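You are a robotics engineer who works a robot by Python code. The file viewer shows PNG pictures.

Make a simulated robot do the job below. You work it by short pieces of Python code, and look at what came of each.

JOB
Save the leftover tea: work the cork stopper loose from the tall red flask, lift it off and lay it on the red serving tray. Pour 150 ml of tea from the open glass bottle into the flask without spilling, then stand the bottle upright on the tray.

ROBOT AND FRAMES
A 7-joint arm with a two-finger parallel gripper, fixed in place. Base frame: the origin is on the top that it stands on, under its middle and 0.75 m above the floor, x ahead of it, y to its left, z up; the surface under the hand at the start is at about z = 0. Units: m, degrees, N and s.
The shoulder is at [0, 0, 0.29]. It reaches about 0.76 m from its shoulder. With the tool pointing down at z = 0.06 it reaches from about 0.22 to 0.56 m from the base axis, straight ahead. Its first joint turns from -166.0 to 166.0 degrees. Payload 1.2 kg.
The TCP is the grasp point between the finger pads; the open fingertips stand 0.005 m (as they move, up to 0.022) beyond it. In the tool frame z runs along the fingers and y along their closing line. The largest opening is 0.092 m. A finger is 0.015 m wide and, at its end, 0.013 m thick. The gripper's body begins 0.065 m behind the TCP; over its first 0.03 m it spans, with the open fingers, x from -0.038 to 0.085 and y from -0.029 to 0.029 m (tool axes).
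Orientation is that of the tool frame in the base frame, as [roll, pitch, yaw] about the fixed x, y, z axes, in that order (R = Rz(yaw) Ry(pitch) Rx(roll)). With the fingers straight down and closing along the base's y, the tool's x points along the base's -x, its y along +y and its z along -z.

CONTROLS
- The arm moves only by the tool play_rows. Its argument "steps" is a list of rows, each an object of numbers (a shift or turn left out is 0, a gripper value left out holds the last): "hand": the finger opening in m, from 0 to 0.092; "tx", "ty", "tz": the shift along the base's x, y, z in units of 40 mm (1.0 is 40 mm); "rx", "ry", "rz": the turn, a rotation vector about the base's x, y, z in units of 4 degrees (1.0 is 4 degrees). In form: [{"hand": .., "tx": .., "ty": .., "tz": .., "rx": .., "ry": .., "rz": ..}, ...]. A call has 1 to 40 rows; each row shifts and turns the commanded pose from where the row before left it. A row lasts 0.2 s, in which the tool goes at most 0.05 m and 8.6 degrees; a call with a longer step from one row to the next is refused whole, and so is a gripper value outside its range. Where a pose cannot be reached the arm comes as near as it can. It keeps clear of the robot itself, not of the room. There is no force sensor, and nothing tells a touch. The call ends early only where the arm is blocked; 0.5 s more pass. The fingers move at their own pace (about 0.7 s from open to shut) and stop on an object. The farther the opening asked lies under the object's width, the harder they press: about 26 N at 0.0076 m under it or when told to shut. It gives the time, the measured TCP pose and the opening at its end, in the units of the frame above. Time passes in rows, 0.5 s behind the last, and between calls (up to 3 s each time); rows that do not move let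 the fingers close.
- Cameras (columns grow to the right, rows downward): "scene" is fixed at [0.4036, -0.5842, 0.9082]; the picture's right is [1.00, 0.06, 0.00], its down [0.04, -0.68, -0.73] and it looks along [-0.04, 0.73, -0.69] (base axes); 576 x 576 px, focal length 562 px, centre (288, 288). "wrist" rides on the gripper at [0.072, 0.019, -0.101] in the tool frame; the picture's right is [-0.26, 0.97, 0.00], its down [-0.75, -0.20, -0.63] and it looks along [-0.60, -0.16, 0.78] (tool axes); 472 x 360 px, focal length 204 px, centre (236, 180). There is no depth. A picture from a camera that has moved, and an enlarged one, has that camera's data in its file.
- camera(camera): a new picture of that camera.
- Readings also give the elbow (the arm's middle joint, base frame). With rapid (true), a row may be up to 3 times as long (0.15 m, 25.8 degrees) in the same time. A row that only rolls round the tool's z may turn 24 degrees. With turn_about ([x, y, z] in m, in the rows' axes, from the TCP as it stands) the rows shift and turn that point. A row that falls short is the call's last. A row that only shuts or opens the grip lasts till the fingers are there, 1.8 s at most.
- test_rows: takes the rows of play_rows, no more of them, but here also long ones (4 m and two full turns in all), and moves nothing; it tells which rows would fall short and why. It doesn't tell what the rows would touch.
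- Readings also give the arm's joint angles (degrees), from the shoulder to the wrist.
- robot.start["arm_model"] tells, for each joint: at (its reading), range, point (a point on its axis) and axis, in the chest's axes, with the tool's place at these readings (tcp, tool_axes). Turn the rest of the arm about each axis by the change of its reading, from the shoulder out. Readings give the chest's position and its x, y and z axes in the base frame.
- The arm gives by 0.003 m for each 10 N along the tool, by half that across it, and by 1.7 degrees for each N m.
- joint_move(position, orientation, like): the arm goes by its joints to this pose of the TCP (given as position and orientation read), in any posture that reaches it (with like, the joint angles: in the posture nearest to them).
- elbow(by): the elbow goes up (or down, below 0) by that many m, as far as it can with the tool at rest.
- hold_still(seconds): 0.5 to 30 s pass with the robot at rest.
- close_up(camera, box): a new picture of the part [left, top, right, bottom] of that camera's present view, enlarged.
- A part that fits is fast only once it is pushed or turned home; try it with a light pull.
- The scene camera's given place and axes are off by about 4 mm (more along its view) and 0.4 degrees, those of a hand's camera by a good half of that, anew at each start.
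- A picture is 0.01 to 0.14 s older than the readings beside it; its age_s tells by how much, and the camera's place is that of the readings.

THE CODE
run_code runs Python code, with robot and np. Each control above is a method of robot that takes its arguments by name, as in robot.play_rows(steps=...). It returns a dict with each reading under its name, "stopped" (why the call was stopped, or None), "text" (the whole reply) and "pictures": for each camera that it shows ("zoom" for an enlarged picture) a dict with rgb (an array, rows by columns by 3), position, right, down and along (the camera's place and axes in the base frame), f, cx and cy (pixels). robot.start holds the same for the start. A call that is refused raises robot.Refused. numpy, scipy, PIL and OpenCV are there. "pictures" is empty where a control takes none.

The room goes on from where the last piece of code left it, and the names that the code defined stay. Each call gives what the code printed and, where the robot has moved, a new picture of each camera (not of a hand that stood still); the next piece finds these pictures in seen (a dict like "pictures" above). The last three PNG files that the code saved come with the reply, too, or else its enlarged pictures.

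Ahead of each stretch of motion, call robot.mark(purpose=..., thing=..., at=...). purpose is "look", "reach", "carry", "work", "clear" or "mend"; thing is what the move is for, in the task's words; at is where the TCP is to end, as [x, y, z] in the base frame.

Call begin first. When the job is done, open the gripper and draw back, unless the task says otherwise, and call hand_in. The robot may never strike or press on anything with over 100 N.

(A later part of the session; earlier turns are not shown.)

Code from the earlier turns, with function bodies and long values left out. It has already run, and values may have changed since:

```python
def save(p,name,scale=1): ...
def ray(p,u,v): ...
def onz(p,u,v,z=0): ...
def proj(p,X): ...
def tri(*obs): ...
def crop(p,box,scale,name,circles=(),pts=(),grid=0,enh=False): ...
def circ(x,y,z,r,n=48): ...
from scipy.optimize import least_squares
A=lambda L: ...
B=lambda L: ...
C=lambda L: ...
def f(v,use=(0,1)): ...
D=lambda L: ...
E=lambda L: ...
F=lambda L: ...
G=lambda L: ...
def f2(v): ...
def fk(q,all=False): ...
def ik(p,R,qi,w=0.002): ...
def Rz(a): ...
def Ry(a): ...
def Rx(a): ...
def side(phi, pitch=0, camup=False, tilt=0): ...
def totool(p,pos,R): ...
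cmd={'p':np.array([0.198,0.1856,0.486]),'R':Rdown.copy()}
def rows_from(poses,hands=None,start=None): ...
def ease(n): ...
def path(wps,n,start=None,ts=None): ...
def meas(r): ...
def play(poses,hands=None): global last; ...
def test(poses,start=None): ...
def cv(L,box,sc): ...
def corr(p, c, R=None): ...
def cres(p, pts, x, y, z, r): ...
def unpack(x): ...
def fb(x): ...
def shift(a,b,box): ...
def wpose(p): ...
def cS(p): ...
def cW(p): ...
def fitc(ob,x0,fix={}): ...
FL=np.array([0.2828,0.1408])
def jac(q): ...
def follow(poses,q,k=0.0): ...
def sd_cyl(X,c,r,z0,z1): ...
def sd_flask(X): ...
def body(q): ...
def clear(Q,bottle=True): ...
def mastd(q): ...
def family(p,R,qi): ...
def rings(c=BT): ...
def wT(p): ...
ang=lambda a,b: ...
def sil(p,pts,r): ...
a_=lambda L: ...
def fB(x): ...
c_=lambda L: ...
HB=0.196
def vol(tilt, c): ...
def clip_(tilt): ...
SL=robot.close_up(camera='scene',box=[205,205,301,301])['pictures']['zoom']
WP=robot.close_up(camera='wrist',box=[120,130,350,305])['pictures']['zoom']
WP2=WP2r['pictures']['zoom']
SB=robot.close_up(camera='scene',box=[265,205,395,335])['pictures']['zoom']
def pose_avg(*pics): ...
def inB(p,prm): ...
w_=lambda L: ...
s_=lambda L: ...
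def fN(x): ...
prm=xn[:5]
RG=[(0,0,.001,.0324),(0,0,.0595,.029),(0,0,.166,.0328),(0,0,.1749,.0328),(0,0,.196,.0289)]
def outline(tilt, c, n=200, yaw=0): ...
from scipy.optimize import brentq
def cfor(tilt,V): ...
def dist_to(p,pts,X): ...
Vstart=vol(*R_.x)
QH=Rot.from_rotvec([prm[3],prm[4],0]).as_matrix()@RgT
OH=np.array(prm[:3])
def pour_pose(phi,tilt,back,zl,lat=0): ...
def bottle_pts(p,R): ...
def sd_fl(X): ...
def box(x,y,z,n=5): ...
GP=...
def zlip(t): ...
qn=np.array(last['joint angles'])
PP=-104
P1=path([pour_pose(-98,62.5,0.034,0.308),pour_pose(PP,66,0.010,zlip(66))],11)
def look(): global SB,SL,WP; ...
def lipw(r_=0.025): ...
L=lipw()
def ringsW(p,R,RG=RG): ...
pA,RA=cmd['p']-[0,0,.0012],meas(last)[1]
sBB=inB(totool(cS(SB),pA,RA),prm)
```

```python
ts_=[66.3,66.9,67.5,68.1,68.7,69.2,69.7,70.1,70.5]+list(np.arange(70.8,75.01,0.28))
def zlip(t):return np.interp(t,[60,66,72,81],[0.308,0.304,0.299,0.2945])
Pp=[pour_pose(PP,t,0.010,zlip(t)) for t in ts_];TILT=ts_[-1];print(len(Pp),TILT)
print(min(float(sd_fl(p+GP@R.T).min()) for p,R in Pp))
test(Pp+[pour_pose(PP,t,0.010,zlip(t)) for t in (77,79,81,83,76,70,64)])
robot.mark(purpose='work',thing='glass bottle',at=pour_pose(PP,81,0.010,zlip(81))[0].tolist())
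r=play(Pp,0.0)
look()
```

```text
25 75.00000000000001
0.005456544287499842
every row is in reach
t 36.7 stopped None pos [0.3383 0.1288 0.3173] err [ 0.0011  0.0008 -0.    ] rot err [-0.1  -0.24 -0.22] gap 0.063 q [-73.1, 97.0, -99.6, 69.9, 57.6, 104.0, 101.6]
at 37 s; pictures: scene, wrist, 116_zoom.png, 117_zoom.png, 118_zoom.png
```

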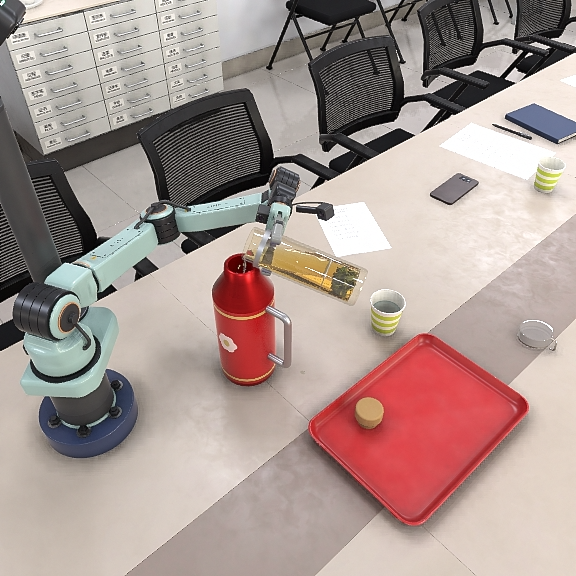

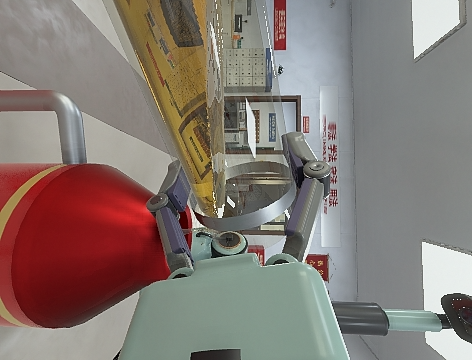

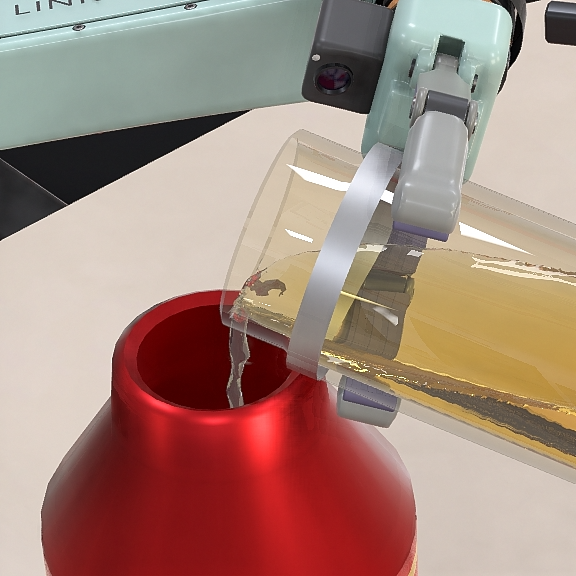

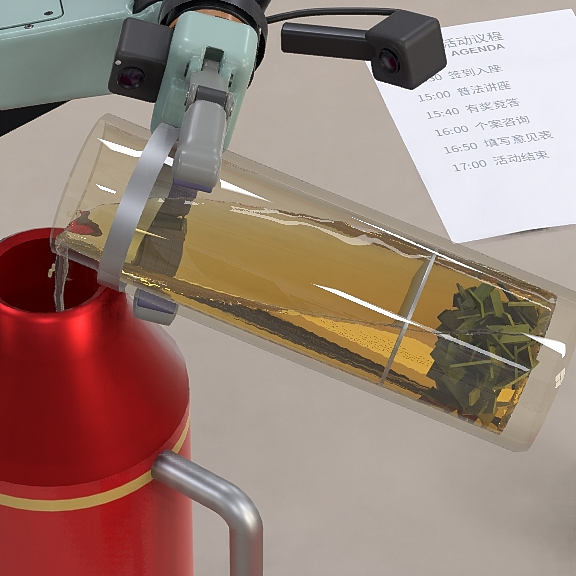

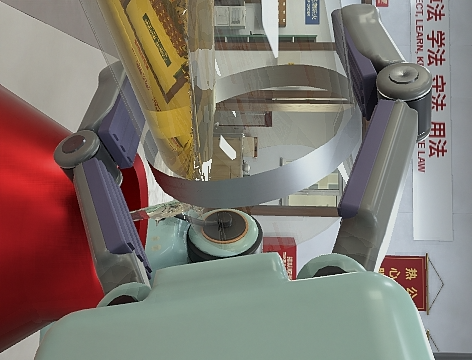

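```python
SB75,SL75,WP75=SB,SL,WP;pose75=(cmd['p']-[0,0,.0008],cmd['R'].copy())
def backf(t):return np.interp(t,[72,75,79],[0.010,0.010,0.008])
ts_=list(np.linspace(75,79.5,17)[1:])
Pp=[pour_pose(PP,t,backf(t),zlip(t)) for t in ts_];TILT=ts_[-1]
print(min(float(sd_fl(p+GP@R.T).min()) for p,R in Pp))
r=play(Pp,0.0)
look()
WU=robot.close_up(camera='wrist',box=[110,0,340,175])['pictures']['zoom']
pA,RA=cmd['p']-[0,0,.0005],cmd['R']
sBB=inB(totool(cS(SB),pA,RA),prm)
crop(sBB,(40,90,576,460),2.2,'a.png',circles=RG+[outline(TILT,cfor(TILT,Vstart-110))[::12]],grid=20)
crop(inB(wT(WU),prm),(40,0,340,360),3,'b.png',circles=[outline(TILT,cfor(TILT,Vstart-110))[::8]],grid=20)
save(SL,'c.png')
```

```text
0.0055560704797716545
t 43.8 stopped None pos [0.3354 0.1297 0.3194] err [0.0017 0.0008 0.0008] rot err [-0.34  0.08 -0.09] gap 0.063 q [-73.3, 98.4, -101.3, 70.2, 58.5, 104.5, 103.6]
at 44 s; pictures: scene, wrist, a.png, b.png, c.png
```

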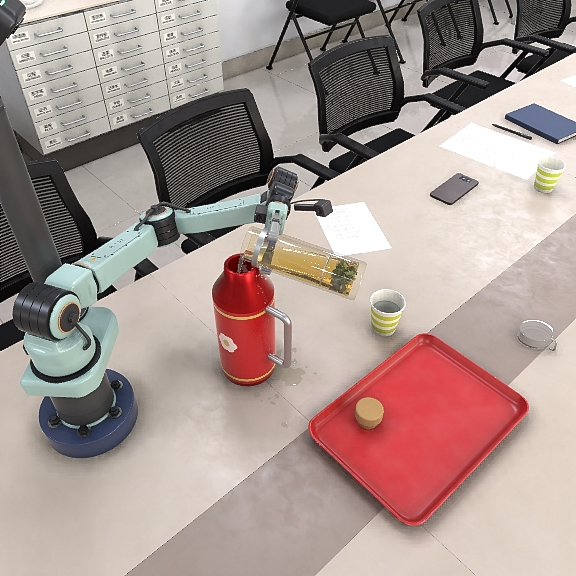

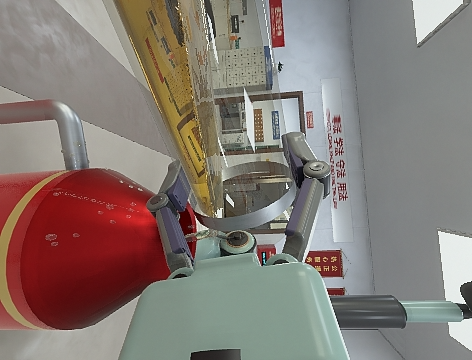

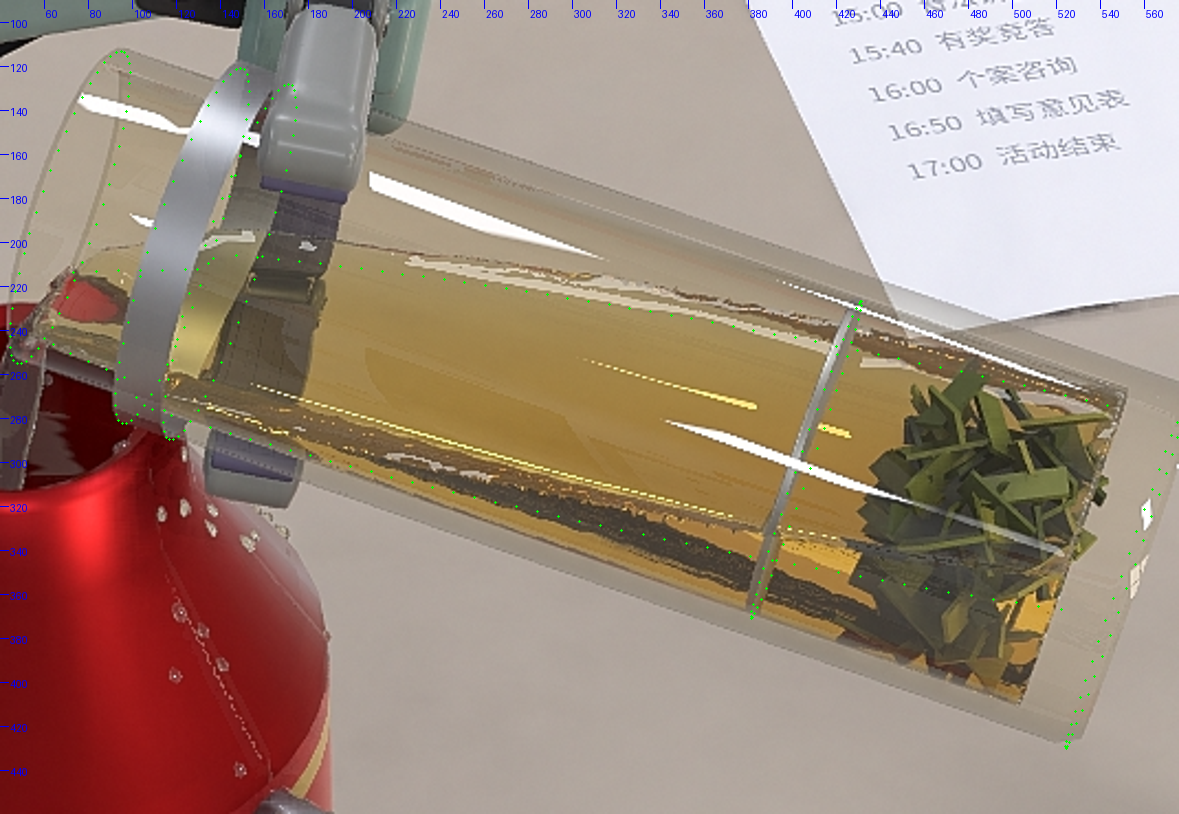

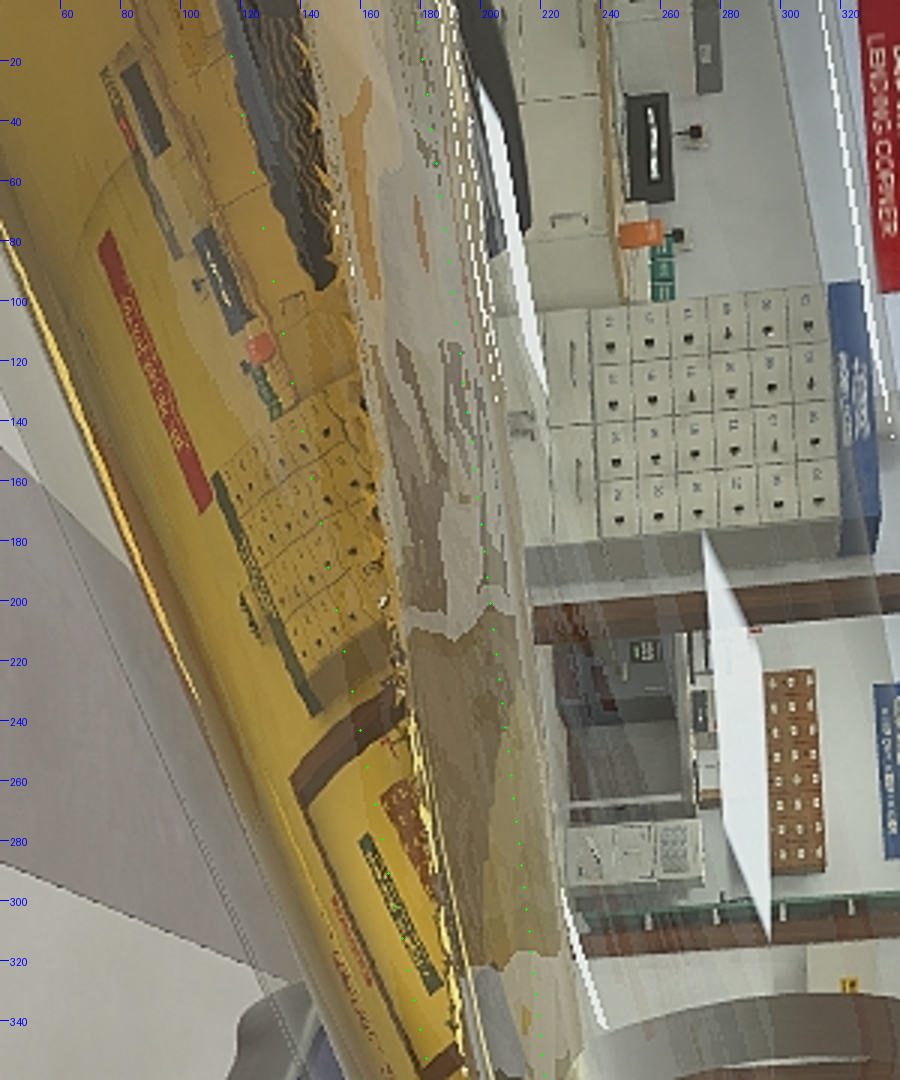

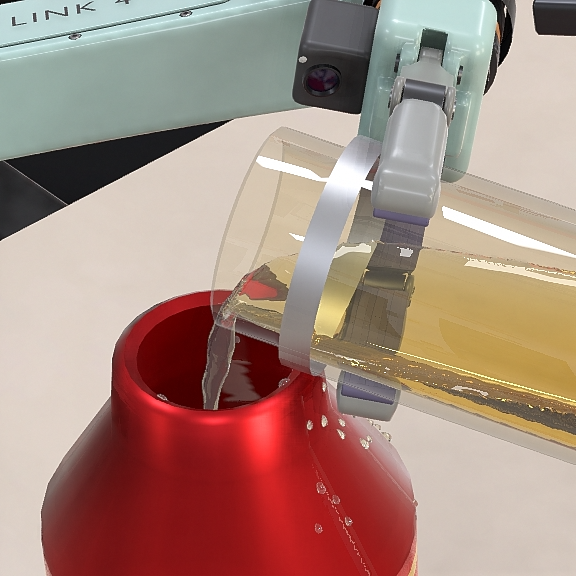

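```python
Pp=[pour_pose(PP,t,b,zlip(t)+0.002) for t,b in((76.5,.007),(73.5,.008),(70.5,.009),(68,.010),(66.5,.010),(66,.010))]
r=play(Pp,0.0)
SB79,SL79,WP79,WU79=SB,SL,WP,WU;pose79=(pA,RA);TILT=66
r2=robot.hold_still(seconds=2.0);print(r2['time'])
look()
WU=robot.close_up(camera='wrist',box=[110,0,340,175])['pictures']['zoom']
ST=robot.close_up(camera='scene',box=[230,330,340,440])['pictures']['zoom']
pA,RA=cmd['p']-[0,0,.0005],cmd['R']
sBB=inB(totool(cS(SB),pA,RA),prm)
crop(sBB,(40,90,576,500),2.2,'a.png',circles=RG+[outline(TILT,cfor(TILT,Vstart-88))[::12]],grid=20)
save(ST,'b.png',1.5);save(SL,'c.png',1.5)
```

```text
t 49.1 stopped None pos [0.3413 0.1287 0.3186] err [0.0018 0.0012 0.0002] rot err [-0.1  -0.24 -0.23] gap 0.063 q [-73.0, 95.1, -98.7, 69.1, 52.9, 104.3, 98.1]
51.2
at 51 s; pictures: scene, wrist, a.png, b.png, c.png
```

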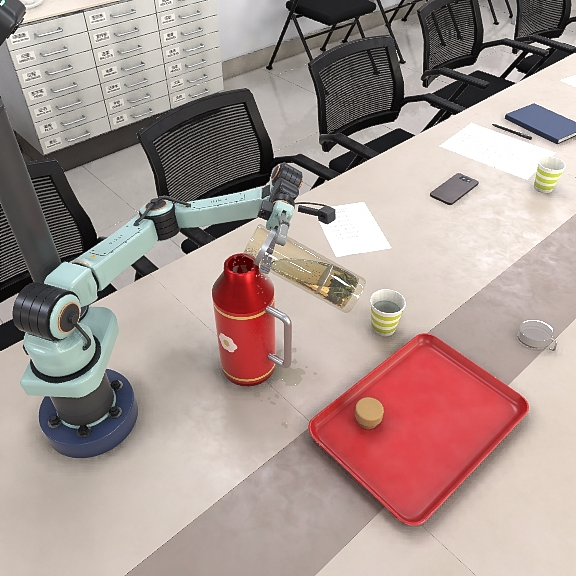

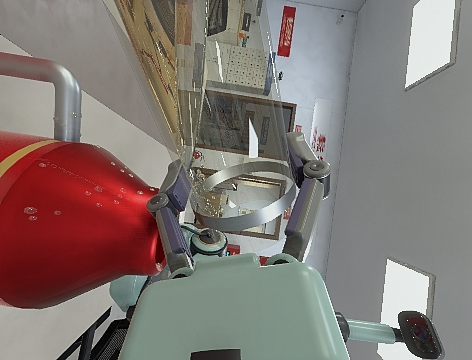

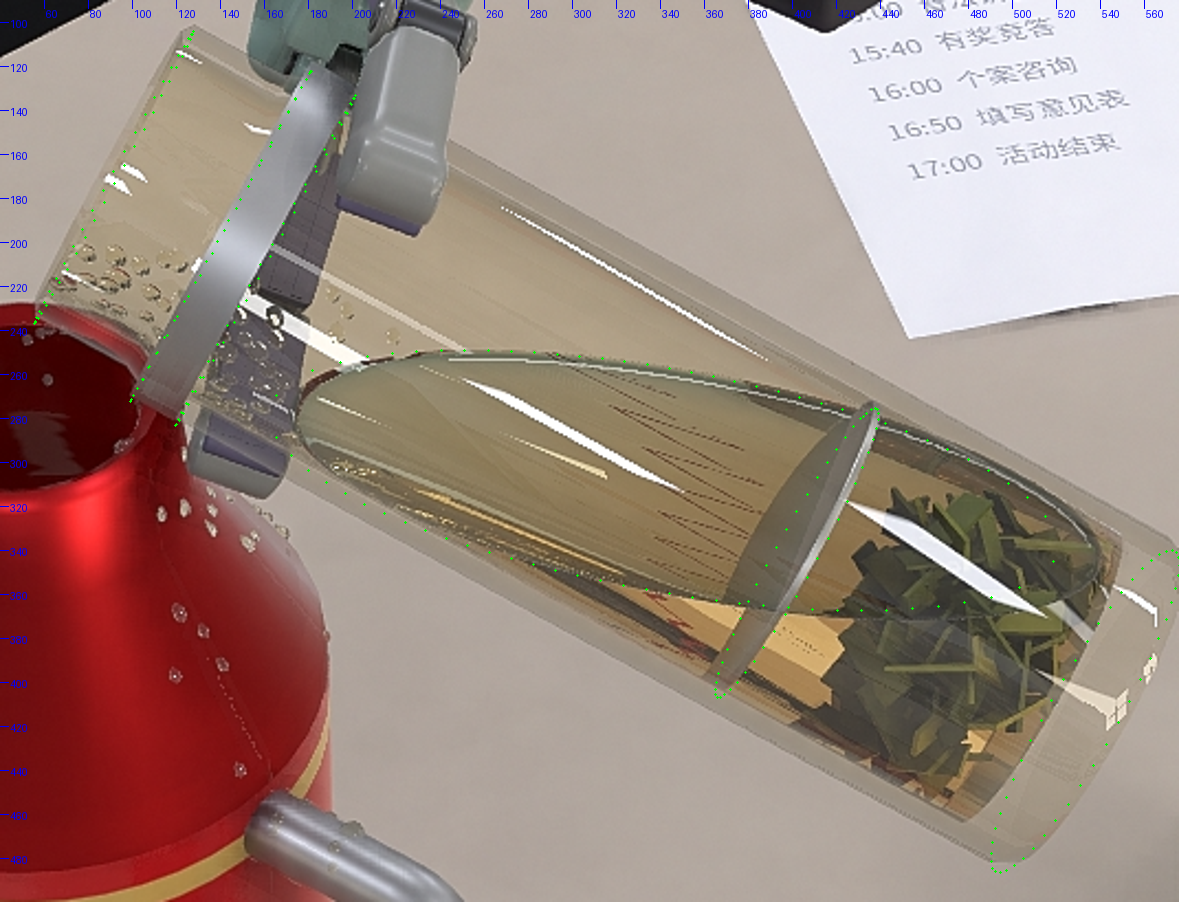

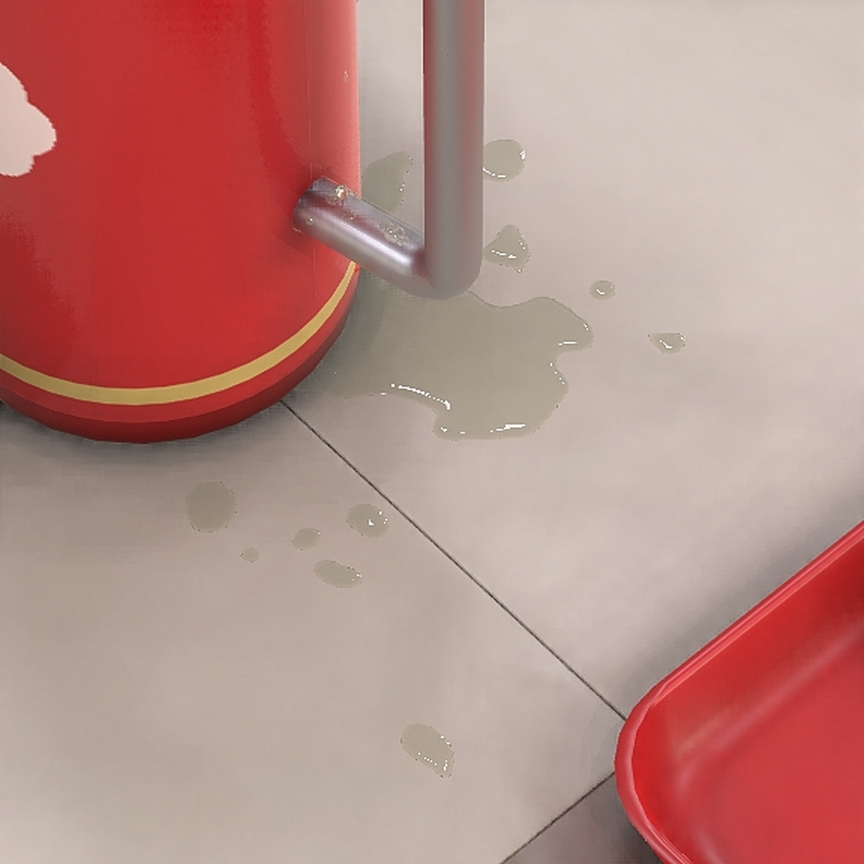

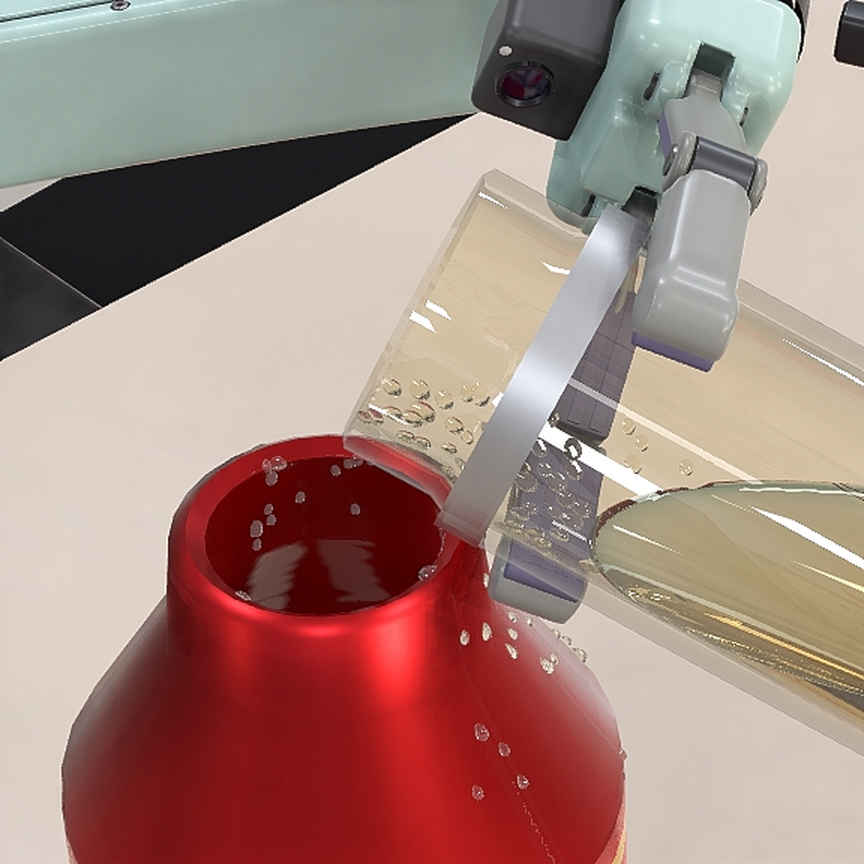

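```python
t_=lambda L:cv(L,(40,90),2.2)
# re-register the bottle in this picture by disc, band and walls
def reg(sB_,disc,walls,band):
    def f(x):
        p=inB(sB_,prm+np.r_[0,x[0],x[1],x[2],0])
        return np.r_[cres(p,disc,0,0,.0595,.029),sil(p,walls,.0324)/4e-4,cres(p,band,0,0,.1749,.0328),x[0]/.003,x[1]/.003,x[2]/.02]
    x=least_squares(f,[0,0,0],x_scale=.001).x
    return inB(sB_,prm+np.r_[0,x[0],x[1],x[2],0]),x
sBt=totool(cS(SB),pA,RA)
sB2,x_=reg(sBt,t_([(878,420),(853,500),(815,570),(770,635),(735,680)]),t_([(500,172),(800,337),(1140,520),(330,500),(640,668),(960,842)]),t_([(308,68),(240,175),(175,295),(137,380)]));print(x_)
sl2=t_([(298,420),(315,382),(380,358),(470,350),(600,360),(760,390),(950,445),(1060,500),(1100,555),(1075,595),(980,617),(850,617),(720,604),(560,572),(430,527),(330,470)])
for pic in (sBB,sB2):
    R_=least_squares(lambda x:dist_to(pic,sl2,outline(x[0],x[1])),[66,cfor(66,205)],x_scale=[1,.001],diff_step=1e-3);print('tilt,V',R_.x[0],vol(*R_.x),'out',Vstart-vol(*R_.x),np.std(R_.fun))
crop(sB2,(40,90,576,500),2.2,'a.png',circles=RG+[outline(*R_.x)[::12]],grid=20)
crop(inB(wT(WU),prm),(40,0,340,360),3,'b.png',circles=[outline(*R_.x)[::8]],grid=20)
s75=inB(totool(cS(SB75),*pose75),prm)
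crop(s75,(40,90,576,460),2.2,'c.png',circles=RG+[outline(75,cfor(75,Vstart-10))[::12]],grid=20)
```

```text
[-0.0022 -0.0007  0.0041]
tilt,V 66.61105913671454 192.85122314478988 out 99.82809690192201 3.786536939359074
tilt,V 66.55677377464937 188.6050623193083 out 104.07425772740359 1.2522778697774175
at 51 s; pictures: a.png, b.png, c.png
```

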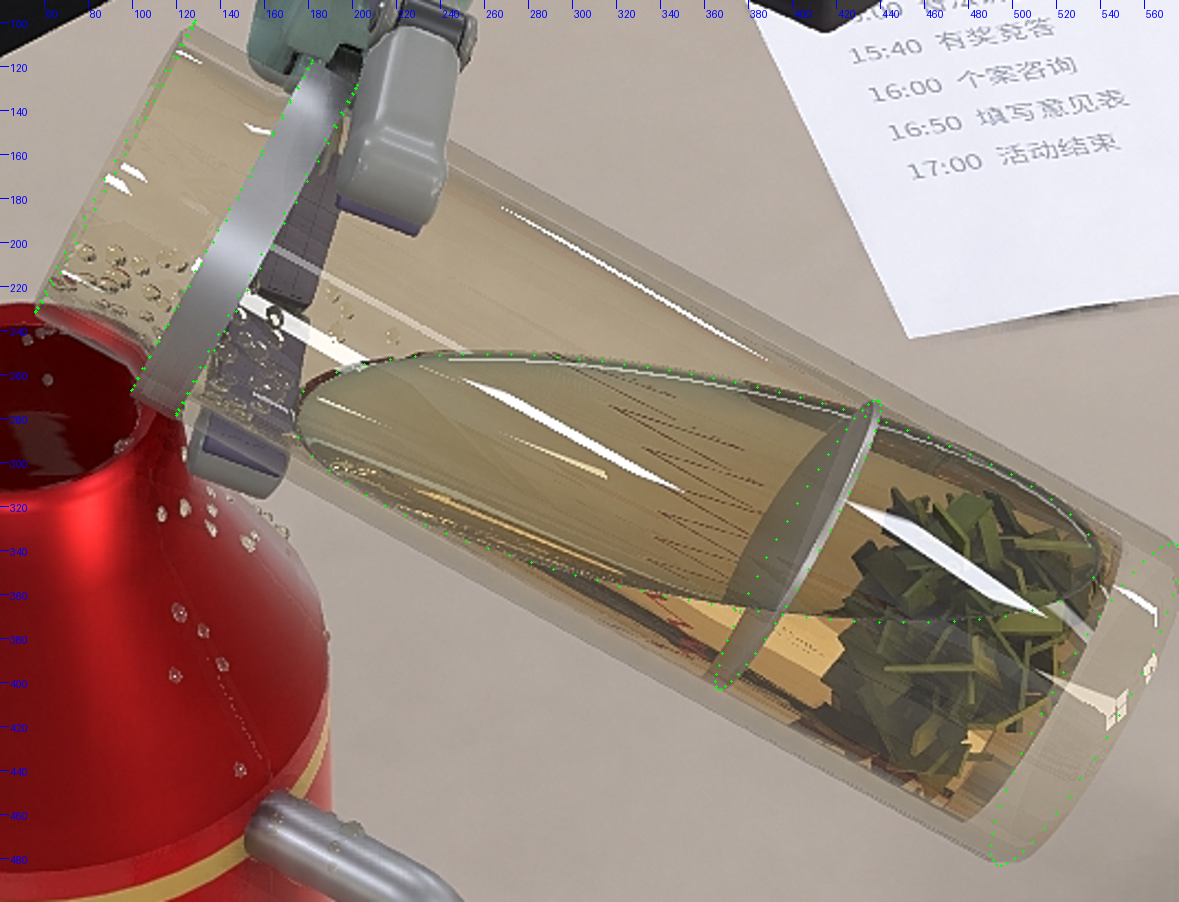

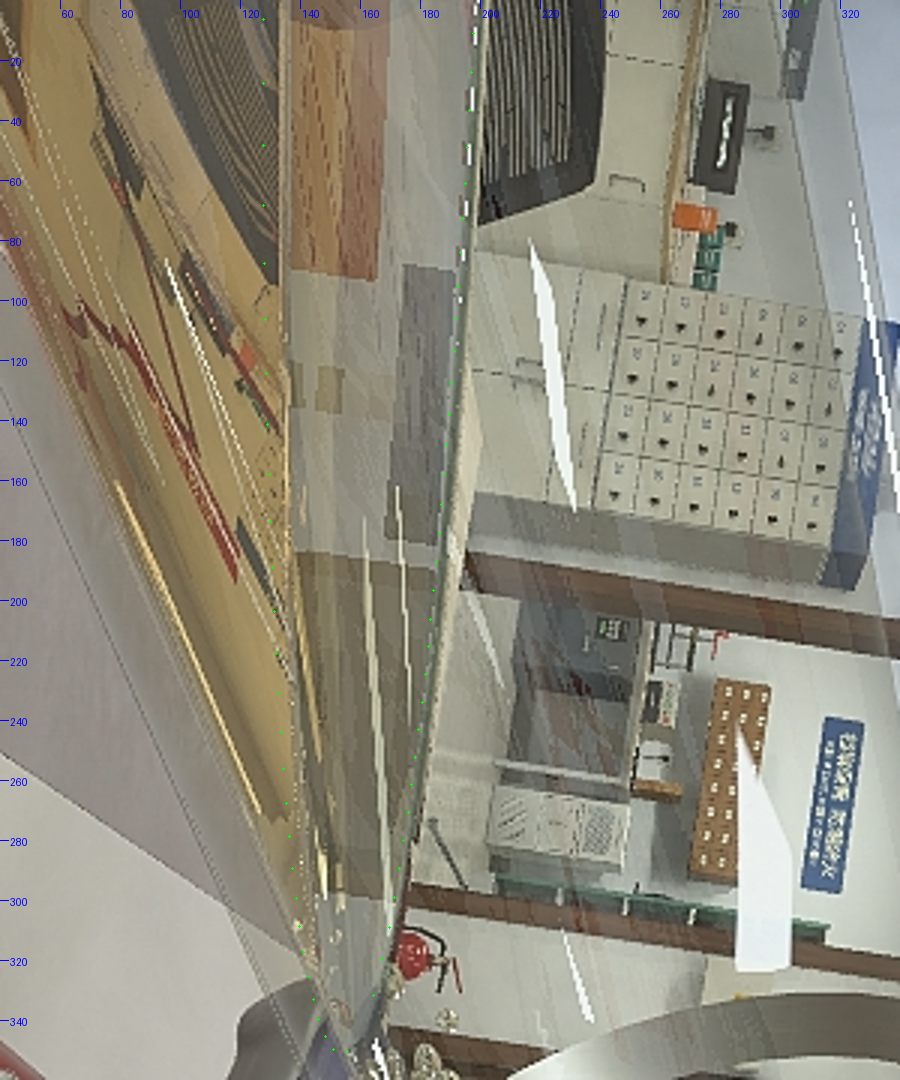

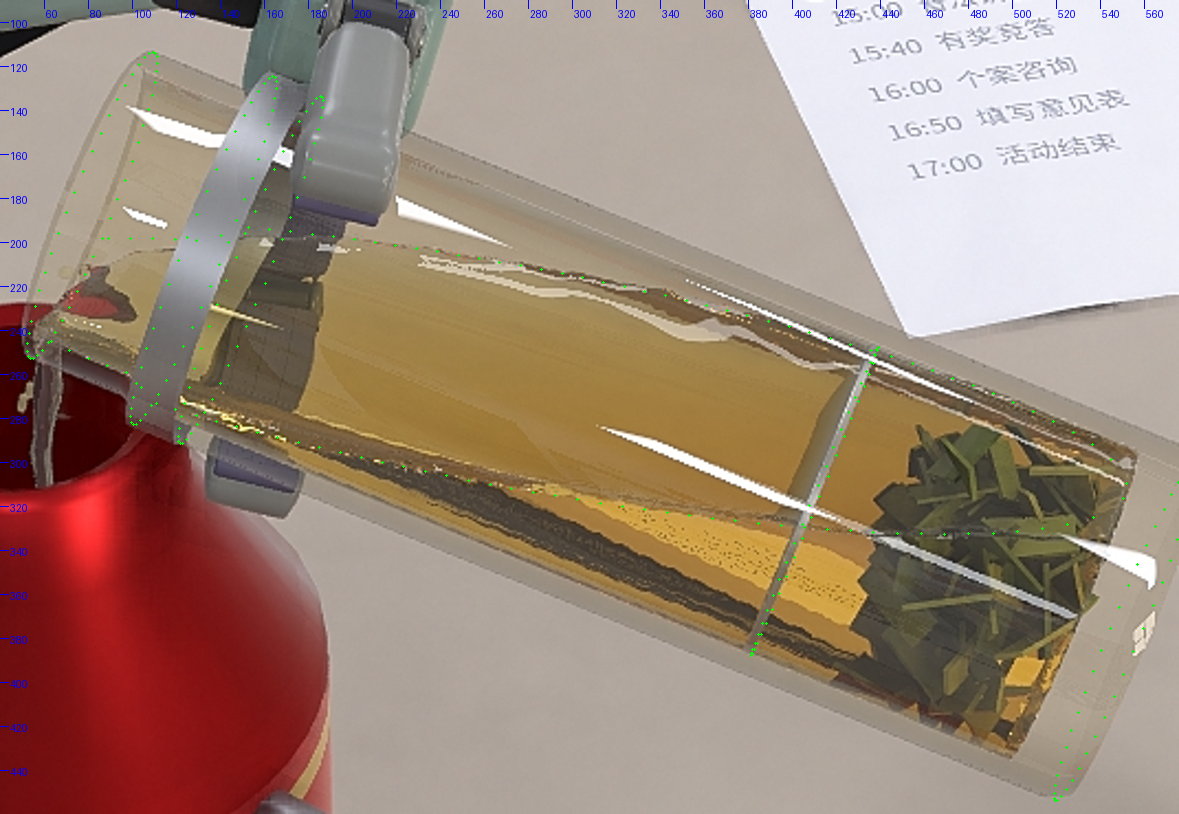

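```python
E1=robot.close_up(camera='scene',box=[245,220,341,316])['pictures']['zoom']
E2=robot.close_up(camera='scene',box=[290,235,386,331])['pictures']['zoom']
WV=robot.close_up(camera='wrist',box=[150,130,260,214])['pictures']['zoom']
crop(E2,(60,120,480,480),2.8,'a.png',grid=20)
crop(E1,(0,30,400,380),2.8,'b.png',grid=20)
crop(inB(wT(WU),prm),(0,0,400,360),3,'c.png',circles=[np.array([[0.0324*np.cos(a),0.0324*np.sin(a),z] for z in (0.08,.1,.12,.14) for a in np.linspace(0,6.283,60)])],grid=20)
```

```text
at 51 s; pictures: a.png, b.png, c.png
```

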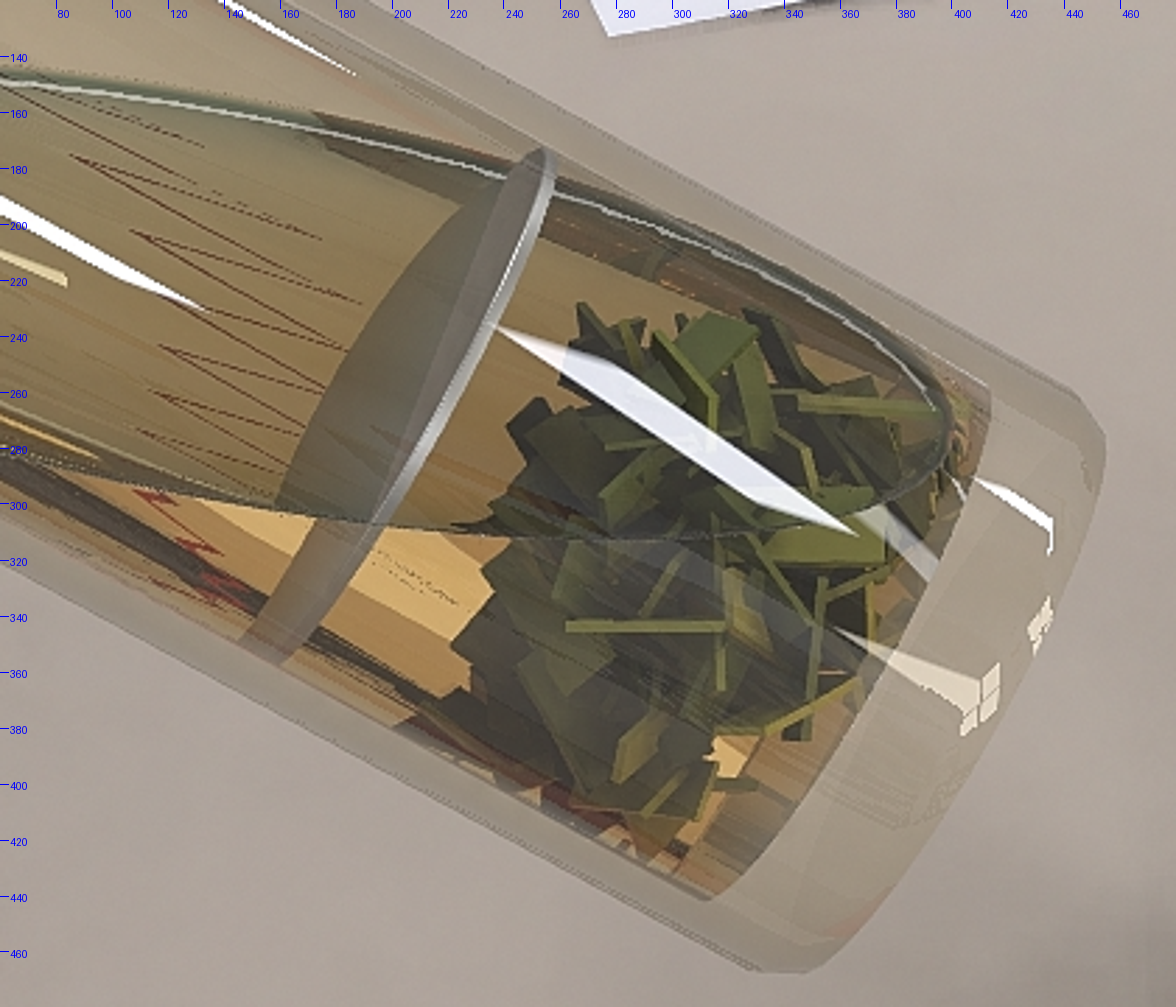

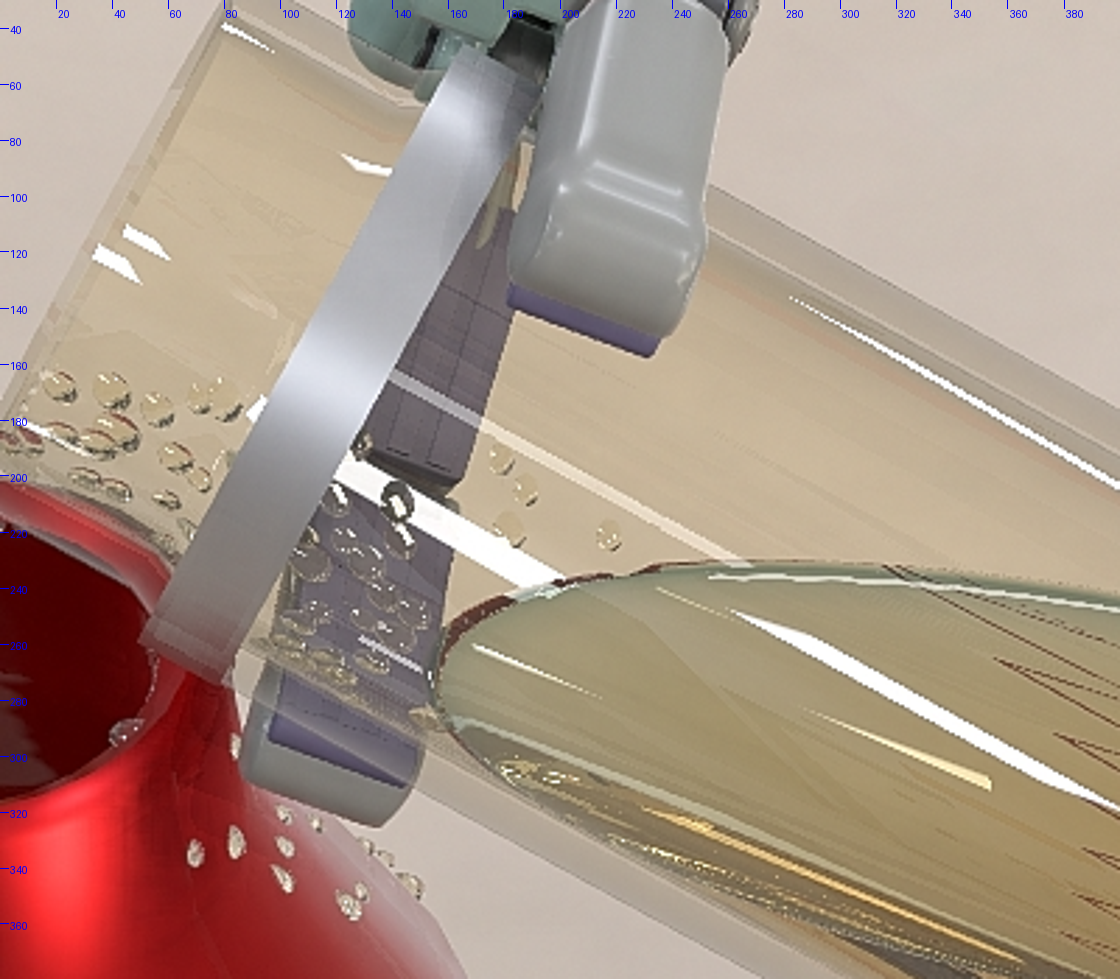

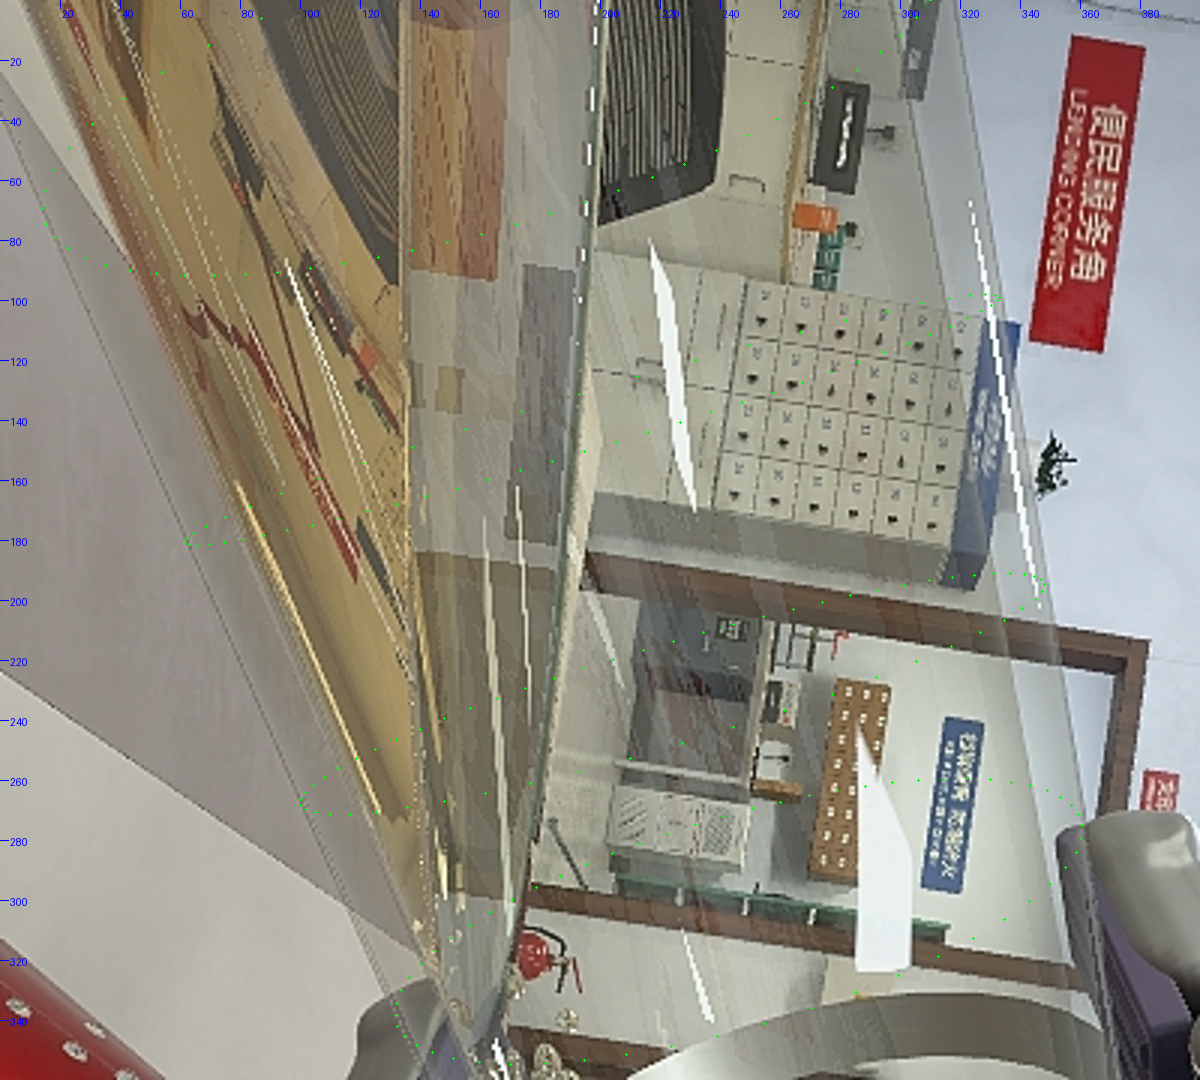

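```python
e2=lambda L:cv(L,(60,120),2.8);e1=lambda L:cv(L,(0,30),2.8)
E1t,E2t=totool(cS(E1),pA,RA),totool(cS(E2),pA,RA)
L1=e1([(438,690),(452,625),(520,592),(640,567),(760,560),(900,565),(1100,590),(455,738),(520,790),(680,870),(900,945)])
L2=e2([(20,68),(320,112),(640,197),(800,268),(900,345),(950,420),(925,475),(800,523),(620,541),(400,526),(200,500)])
def fE(x):
    pr=prm+np.r_[0,x[0],x[1],x[2],x[3]];a,b=inB(E1t,pr),inB(E2t,pr);O=outline(x[4],x[5])
    return np.r_[dist_to(a,L1,O),dist_to(b,L2,O),cres(b,e2([(545,165),(520,245),(450,385),(380,490)]),0,0,.0603,.029),cres(b,e2([(553,200),(510,300),(440,430),(370,535)]),0,0,.0585,.029),
      sil(b,e2([(400,15),(700,187),(1050,378),(30,583),(400,785),(740,962)]),.0324)/3e-4,sil(a,e1([(720,192),(1100,393),(430,800),(740,965)]),.0324)/3e-4,
      cres(a,e1([(455,62),(395,165),(300,335),(200,520),(145,630)]),0,0,.1749,.0328),cres(a,e1([(520,130),(400,352),(320,500),(240,640)]),0,0,.166,.0328),x[3]/.01]
RE=least_squares(fE,[-.002,-.0007,.004,0,66.5,cfor(66.5,189)],x_scale=[.001,.001,.001,.001,1,.001],diff_step=1e-3,loss='soft_l1');x=RE.x
print(x,np.std(RE.fun),'V',vol(x[4],x[5]),'out',Vstart-vol(x[4],x[5]))
OUT1=Vstart-vol(x[4],x[5])
# the two pictures taken while it ran
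for nm,pic,ps,disc,walls,band,lv,t0,o0 in [
 ('75',SB75,pose75,[(868,372),(830,460),(790,560),(757,640)],[(450,148),(800,295),(1120,428),(330,495),(700,655),(1000,785)],[(262,80),(200,175),(150,300),(128,410)],[(260,237),(400,243),(550,268),(700,303),(250,425),(400,463),(550,490),(700,510),(850,527),(1000,535)],75,11),
 ('79',SB79,pose79,[(857,315),(820,410),(785,520),(757,605)],[(420,125),(800,253),(1150,372),(320,482),(700,618),(1040,735)],[(235,68),(180,160),(135,290),(115,405)],[(250,228),(400,248),(550,272),(700,292),(850,322),(250,408),(400,448),(550,485),(700,515),(850,541),(1000,553)],79.5,65)]:
    pb,x_=reg(totool(cS(pic),*ps),t_(disc),t_(walls),t_(band))
    R2=least_squares(lambda x:dist_to(pb,t_(lv),outline(x[0],x[1])),[t0,cfor(t0,Vstart-o0)],x_scale=[1,.001],diff_step=1e-3,loss='soft_l1')
    print(nm,x_,'tilt',R2.x[0],'out',Vstart-vol(*R2.x),'head',R2.x[1]-clip_(R2.x[0]),np.std(R2.fun))
```

```text
[-0.0027 -0.0011  0.002  -0.0005 66.6214  0.0322] 1.7587762777538742 V 188.2240628307187 out 104.45525721599319
75 [-0.0013 -0.0011  0.0148] tilt 74.51754743242769 out 12.766359834580783 head 0.00331084935359148 1.9161374339946742
79 [-0.0016  0.0002  0.004 ] tilt 78.22228007221092 out 62.16661338626105 head 0.004360558197346046 2.4633573368422352
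at 51 s; pictures: none, as the robot has not moved
```

```python
from scipy.interpolate import RegularGridInterpolator
TG=np.arange(62,90.1,0.5);VG=np.arange(90,300,5.)
HT=np.array([[cfor(t,V)-clip_(t) for V in VG] for t in TG]);HI=RegularGridInterpolator((TG,VG),HT*1000)
from scipy.interpolate import RectBivariateSpline
HS=RectBivariateSpline(TG,VG,HT*1000)
def hist(calls,th0):
    T=[0];A_=[th0]
    for t0,L in calls:
        T.append(t0+.33);A_.append(A_[-1])
        for i,a in enumerate(L):T.append(t0+.33+.2*(i+1));A_.append(a)
    return np.array(T),np.array(A_)
def sim(H,V,t0,t1,k,h0,n,dth=0,dt=0.04):
    ts=np.arange(t0,t1,dt);th=np.interp(ts,*H)+dth;o=[];qs=[]
    for a in th:
        h=HS(a,V)[0,0]-h0;q=k*max(h,0)**n;V-=q*dt;o.append(V);qs.append(q)
    return ts,np.array(o),np.array(qs)
H1=hist([(31.2,[66.3,66.9,67.5,68.1,68.7,69.2,69.7,70.1,70.5]+list(np.arange(70.8,75.01,0.28))),(40.1,list(np.linspace(75,79.5,17)[1:])),(47.4,[76.5,73.5,70.5,68,66.5,66])],66)
MOD=[]
for n in(1.5,2,2.5):
  for w44 in(1,.2):
    def f(x):
        ts,V,q=sim(H1,Vstart,32,49,x[0],x[1],n)
        return [(Vstart-np.interp(36.9,ts,V)-12.8)/4,w44*(Vstart-np.interp(43.95,ts,V)-62.2)/4,(Vstart-V[-1]-OUT1)/1.]
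    R2=least_squares(f,[1,1],diff_step=1e-3);ts,V,q=sim(H1,Vstart,32,49,*R2.x,n);MOD.append((*R2.x,n))
    print(n,w44,R2.x,R2.fun.round(1),'Q at 35,36,37,39,40.4,41,42,44,47.7:',np.interp([35,36,37,39,40.4,41,42,44,47.7],ts,q).round(1))
```

```text
1.5 1 [ 0.6858 -1.5364] [ 1.   2.2 -0.6] Q at 35,36,37,39,40.4,41,42,44,47.7: [ 4.3  7.4  8.   5.   3.7  5.8  9.5 13.2  5.4]
1.5 0.2 [1.3317 0.2894] [ 0.7  0.6 -0.1] Q at 35,36,37,39,40.4,41,42,44,47.7: [ 3.3  8.   8.5  4.1  2.7  5.9 11.4 15.2  4. ]
2 1 [ 0.1695 -3.219 ] [ 1.1  2.3 -0.7] Q at 35,36,37,39,40.4,41,42,44,47.7: [ 4.2  7.1  7.8  5.   3.8  5.7  9.4 13.3  5.4]
2 0.2 [ 0.4359 -0.6423] [ 0.7  0.6 -0.1] Q at 35,36,37,39,40.4,41,42,44,47.7: [ 3.2  7.8  8.3  4.2  2.9  5.8 11.5 15.3  3.9]
2.5 1 [ 0.0371 -4.9023] [ 1.1  2.3 -0.7] Q at 35,36,37,39,40.4,41,42,44,47.7: [ 4.2  7.   7.7  5.   3.9  5.7  9.3 13.3  5.4]
2.5 0.2 [ 0.1258 -1.5939] [ 0.7  0.7 -0.1] Q at 35,36,37,39,40.4,41,42,44,47.7: [ 3.2  7.6  8.2  4.2  2.9  5.7 11.6 15.3  3.9]
at 51 s; pictures: none, as the robot has not moved
```

```python
def zneed(t,b,m=0.0055):
    def g(z):
        p,R=pour_pose(PP,t,b,z);return min(sd_fl(p+GP@R.T).min(),sd_fl(bottle_pts(p,R)).min())-m
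    return brentq(g,0.286,0.33) if g(0.286)<0 else 0.286
for b in(0.008,0.005,0.002,0):print(b,[round(zneed(t,b),4) for t in(66,70,74,78,81,84)])
def prof2(nh,top):
    up=[66.6,67.7,69.1,70.6,72.1,73.6,75.1,76.6,78.1,79.5,80.7,81.3]
    return up+list(np.linspace(81.3,top,nh+1)[1:])+[top-2.5,top-5.5,top-8.5,top-11.5,top-14,top-16,top-17.5,top-18.3]
V1=Vstart-OUT1
for nh,top in[(12,83.3),(13,83.4),(14,83.6),(15,83.8)]:
    L=prof2(nh,top);H=hist([(0,L)],66);o=[]
    for m in MOD:
        ts,V,q=sim(H,V1,0,9,*m);o.append(V1-V[-1])
    ts,V,q=sim(H,V1,0,9,*MOD[3])
    print(nh,top,np.round(o,1),'qmax',q.max().round(1),'under 4 ml/s:',(q[q<4].sum()*.04).round(2),q[::10].round(0))
# size of the puddle
STc=cS(ST);poly=np.array([(362,275),(420,295),(475,293),(505,310),(550,297),(590,325),(590,345),(555,355),(567,385),(545,425),(500,438),(440,438),(435,410),(395,392),(335,395),(335,350)])/1.5
XY=np.array([onz(STc,u,v,0.002)[:2] for u,v in poly]);print('puddle cm2',abs(np.dot(XY[:,0],np.roll(XY[:,1],1))-np.dot(XY[:,1],np.roll(XY[:,0],1)))/2*1e4,XY.mean(0))
```

```text
0.008 [0.3059, 0.3025, 0.2997, 0.2966, 0.2938, 0.2895]
0.005 [0.3077, 0.3052, 0.302, 0.2994, 0.2976, 0.2955]
0.002 [0.309, 0.3063, 0.304, 0.3016, 0.2998, 0.2979]
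0 [0.3097, 0.3071, 0.3045, 0.3025, 0.301, 0.2993]
12 83.3 [35.7 39.5 35.9 40.  36.  40.3] qmax 14.5 under 4 ml/s: 0.46 [ 0.  0.  0.  0.  0.  0.  6. 14. 14. 14. 14. 14. 14.  7.  0.  0.  0.  0.  0.  0.  0.  0.  0.]
13 83.4 [37.9 41.8 38.1 42.3 38.2 42.6] qmax 14.4 under 4 ml/s: 0.45 [ 0.  0.  0.  0.  0.  0.  6. 14. 14. 14. 14. 14. 14. 14.  0.  0.  0.  0.  0.  0.  0.  0.  0.]
14 83.6 [40.7 45.  40.9 45.5 41.1 45.8] qmax 14.4 under 4 ml/s: 0.45 [ 0.  0.  0.  0.  0.  0.  6. 14. 14. 14. 14. 14. 14. 14.  7.  0.  0.  0.  0.  0.  0.  0.  0.]
15 83.8 [43.6 48.1 43.8 48.6 44.  48.9] qmax 14.5 under 4 ml/s: 0.46 [ 0.  0.  0.  0.  0.  0.  6. 14. 14. 14. 14. 14. 14. 14. 14.  0.  0.  0.  0.  0.  0.  0.  0.]
puddle cm2 23.011830676835654 [0.3692 0.1203]
at 51 s; pictures: none, as the robot has not moved
```

```python
top=83.9
up=[66.6,67.7,69.1,70.6,72.1,73.6,75.1,76.6,78.1,79.5,80.7,81.3]+list(np.linspace(81.3,top,16)[1:])
dn=[top-2.5,top-5.5,top-8.5,top-11.5,top-14.5,top-17.5,top-20,top-22,top-23.3,60]
bk=lambda t:np.interp(t,[60,66,76,90],[0.013,0.010,0.003,0.003])
zl2=lambda t:np.interp(t,[60,66,70,74,78,81,84],[0.311,0.3062,0.3045,0.303,0.301,0.2993,0.2975])
Pp=[pour_pose(PP,t,bk(t),zl2(t)) for t in up]+[pour_pose(PP,t,bk(t),zl2(t)+0.002) for t in dn]+[pour_pose(PP,60,bk(60),zl2(60)+0.002)]*3
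print(len(Pp),np.array([sd_fl(p+GP@R.T).min() for p,R in Pp]).round(4))
ts,V,q=sim(hist([(0,up+dn)],66),V1,0,9,*MOD[3]);print(V1-V[-1])
t=test(Pp)
if t['text'].startswith('every row'):
    robot.mark(purpose='work',thing='glass bottle',at=Pp[26][0].tolist())
    r=play(Pp,0.0);TILT=60
    robot.hold_still(seconds=1.0)
    look()
    E1=robot.close_up(camera='scene',box=[245,220,341,316])['pictures']['zoom']
    E2=robot.close_up(camera='scene',box=[280,235,376,331])['pictures']['zoom']
    ST2=robot.close_up(camera='scene',box=[230,330,340,440])['pictures']['zoom']
    pA,RA=cmd['p']-[0,0,.0005],cmd['R']
    crop(E2,(40,120,520,576),2.4,'a.png',grid=20);save(ST2,'b.png',1.5);save(SL,'c.png',1.5)
```

```text
40 [0.007  0.0068 0.0065 0.0063 0.006  0.0058 0.0055 0.0054 0.0056 0.0056 0.0057 0.0057 0.0057 0.0057 0.0057 0.0057 0.0057 0.0057 0.0057 0.0057 0.0057
 0.0057 0.0057 0.0057 0.0057 0.0057 0.0057 0.0071 0.007  0.0071 0.0075 0.0079 0.0084 0.0092 0.0099 0.0103 0.0105 0.0105 0.0105 0.0105]
49.536087235238824
every row is in reach
t 59.2 stopped None pos [0.3436 0.127  0.321 ] err [0.0003 0.0005 0.0007] rot err [-0.08 -0.29 -0.17] gap 0.063 q [-72.5, 93.7, -97.9, 68.5, 49.8, 104.3, 95.7]
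at 60 s; pictures: scene, wrist, a.png, b.png, c.png
```

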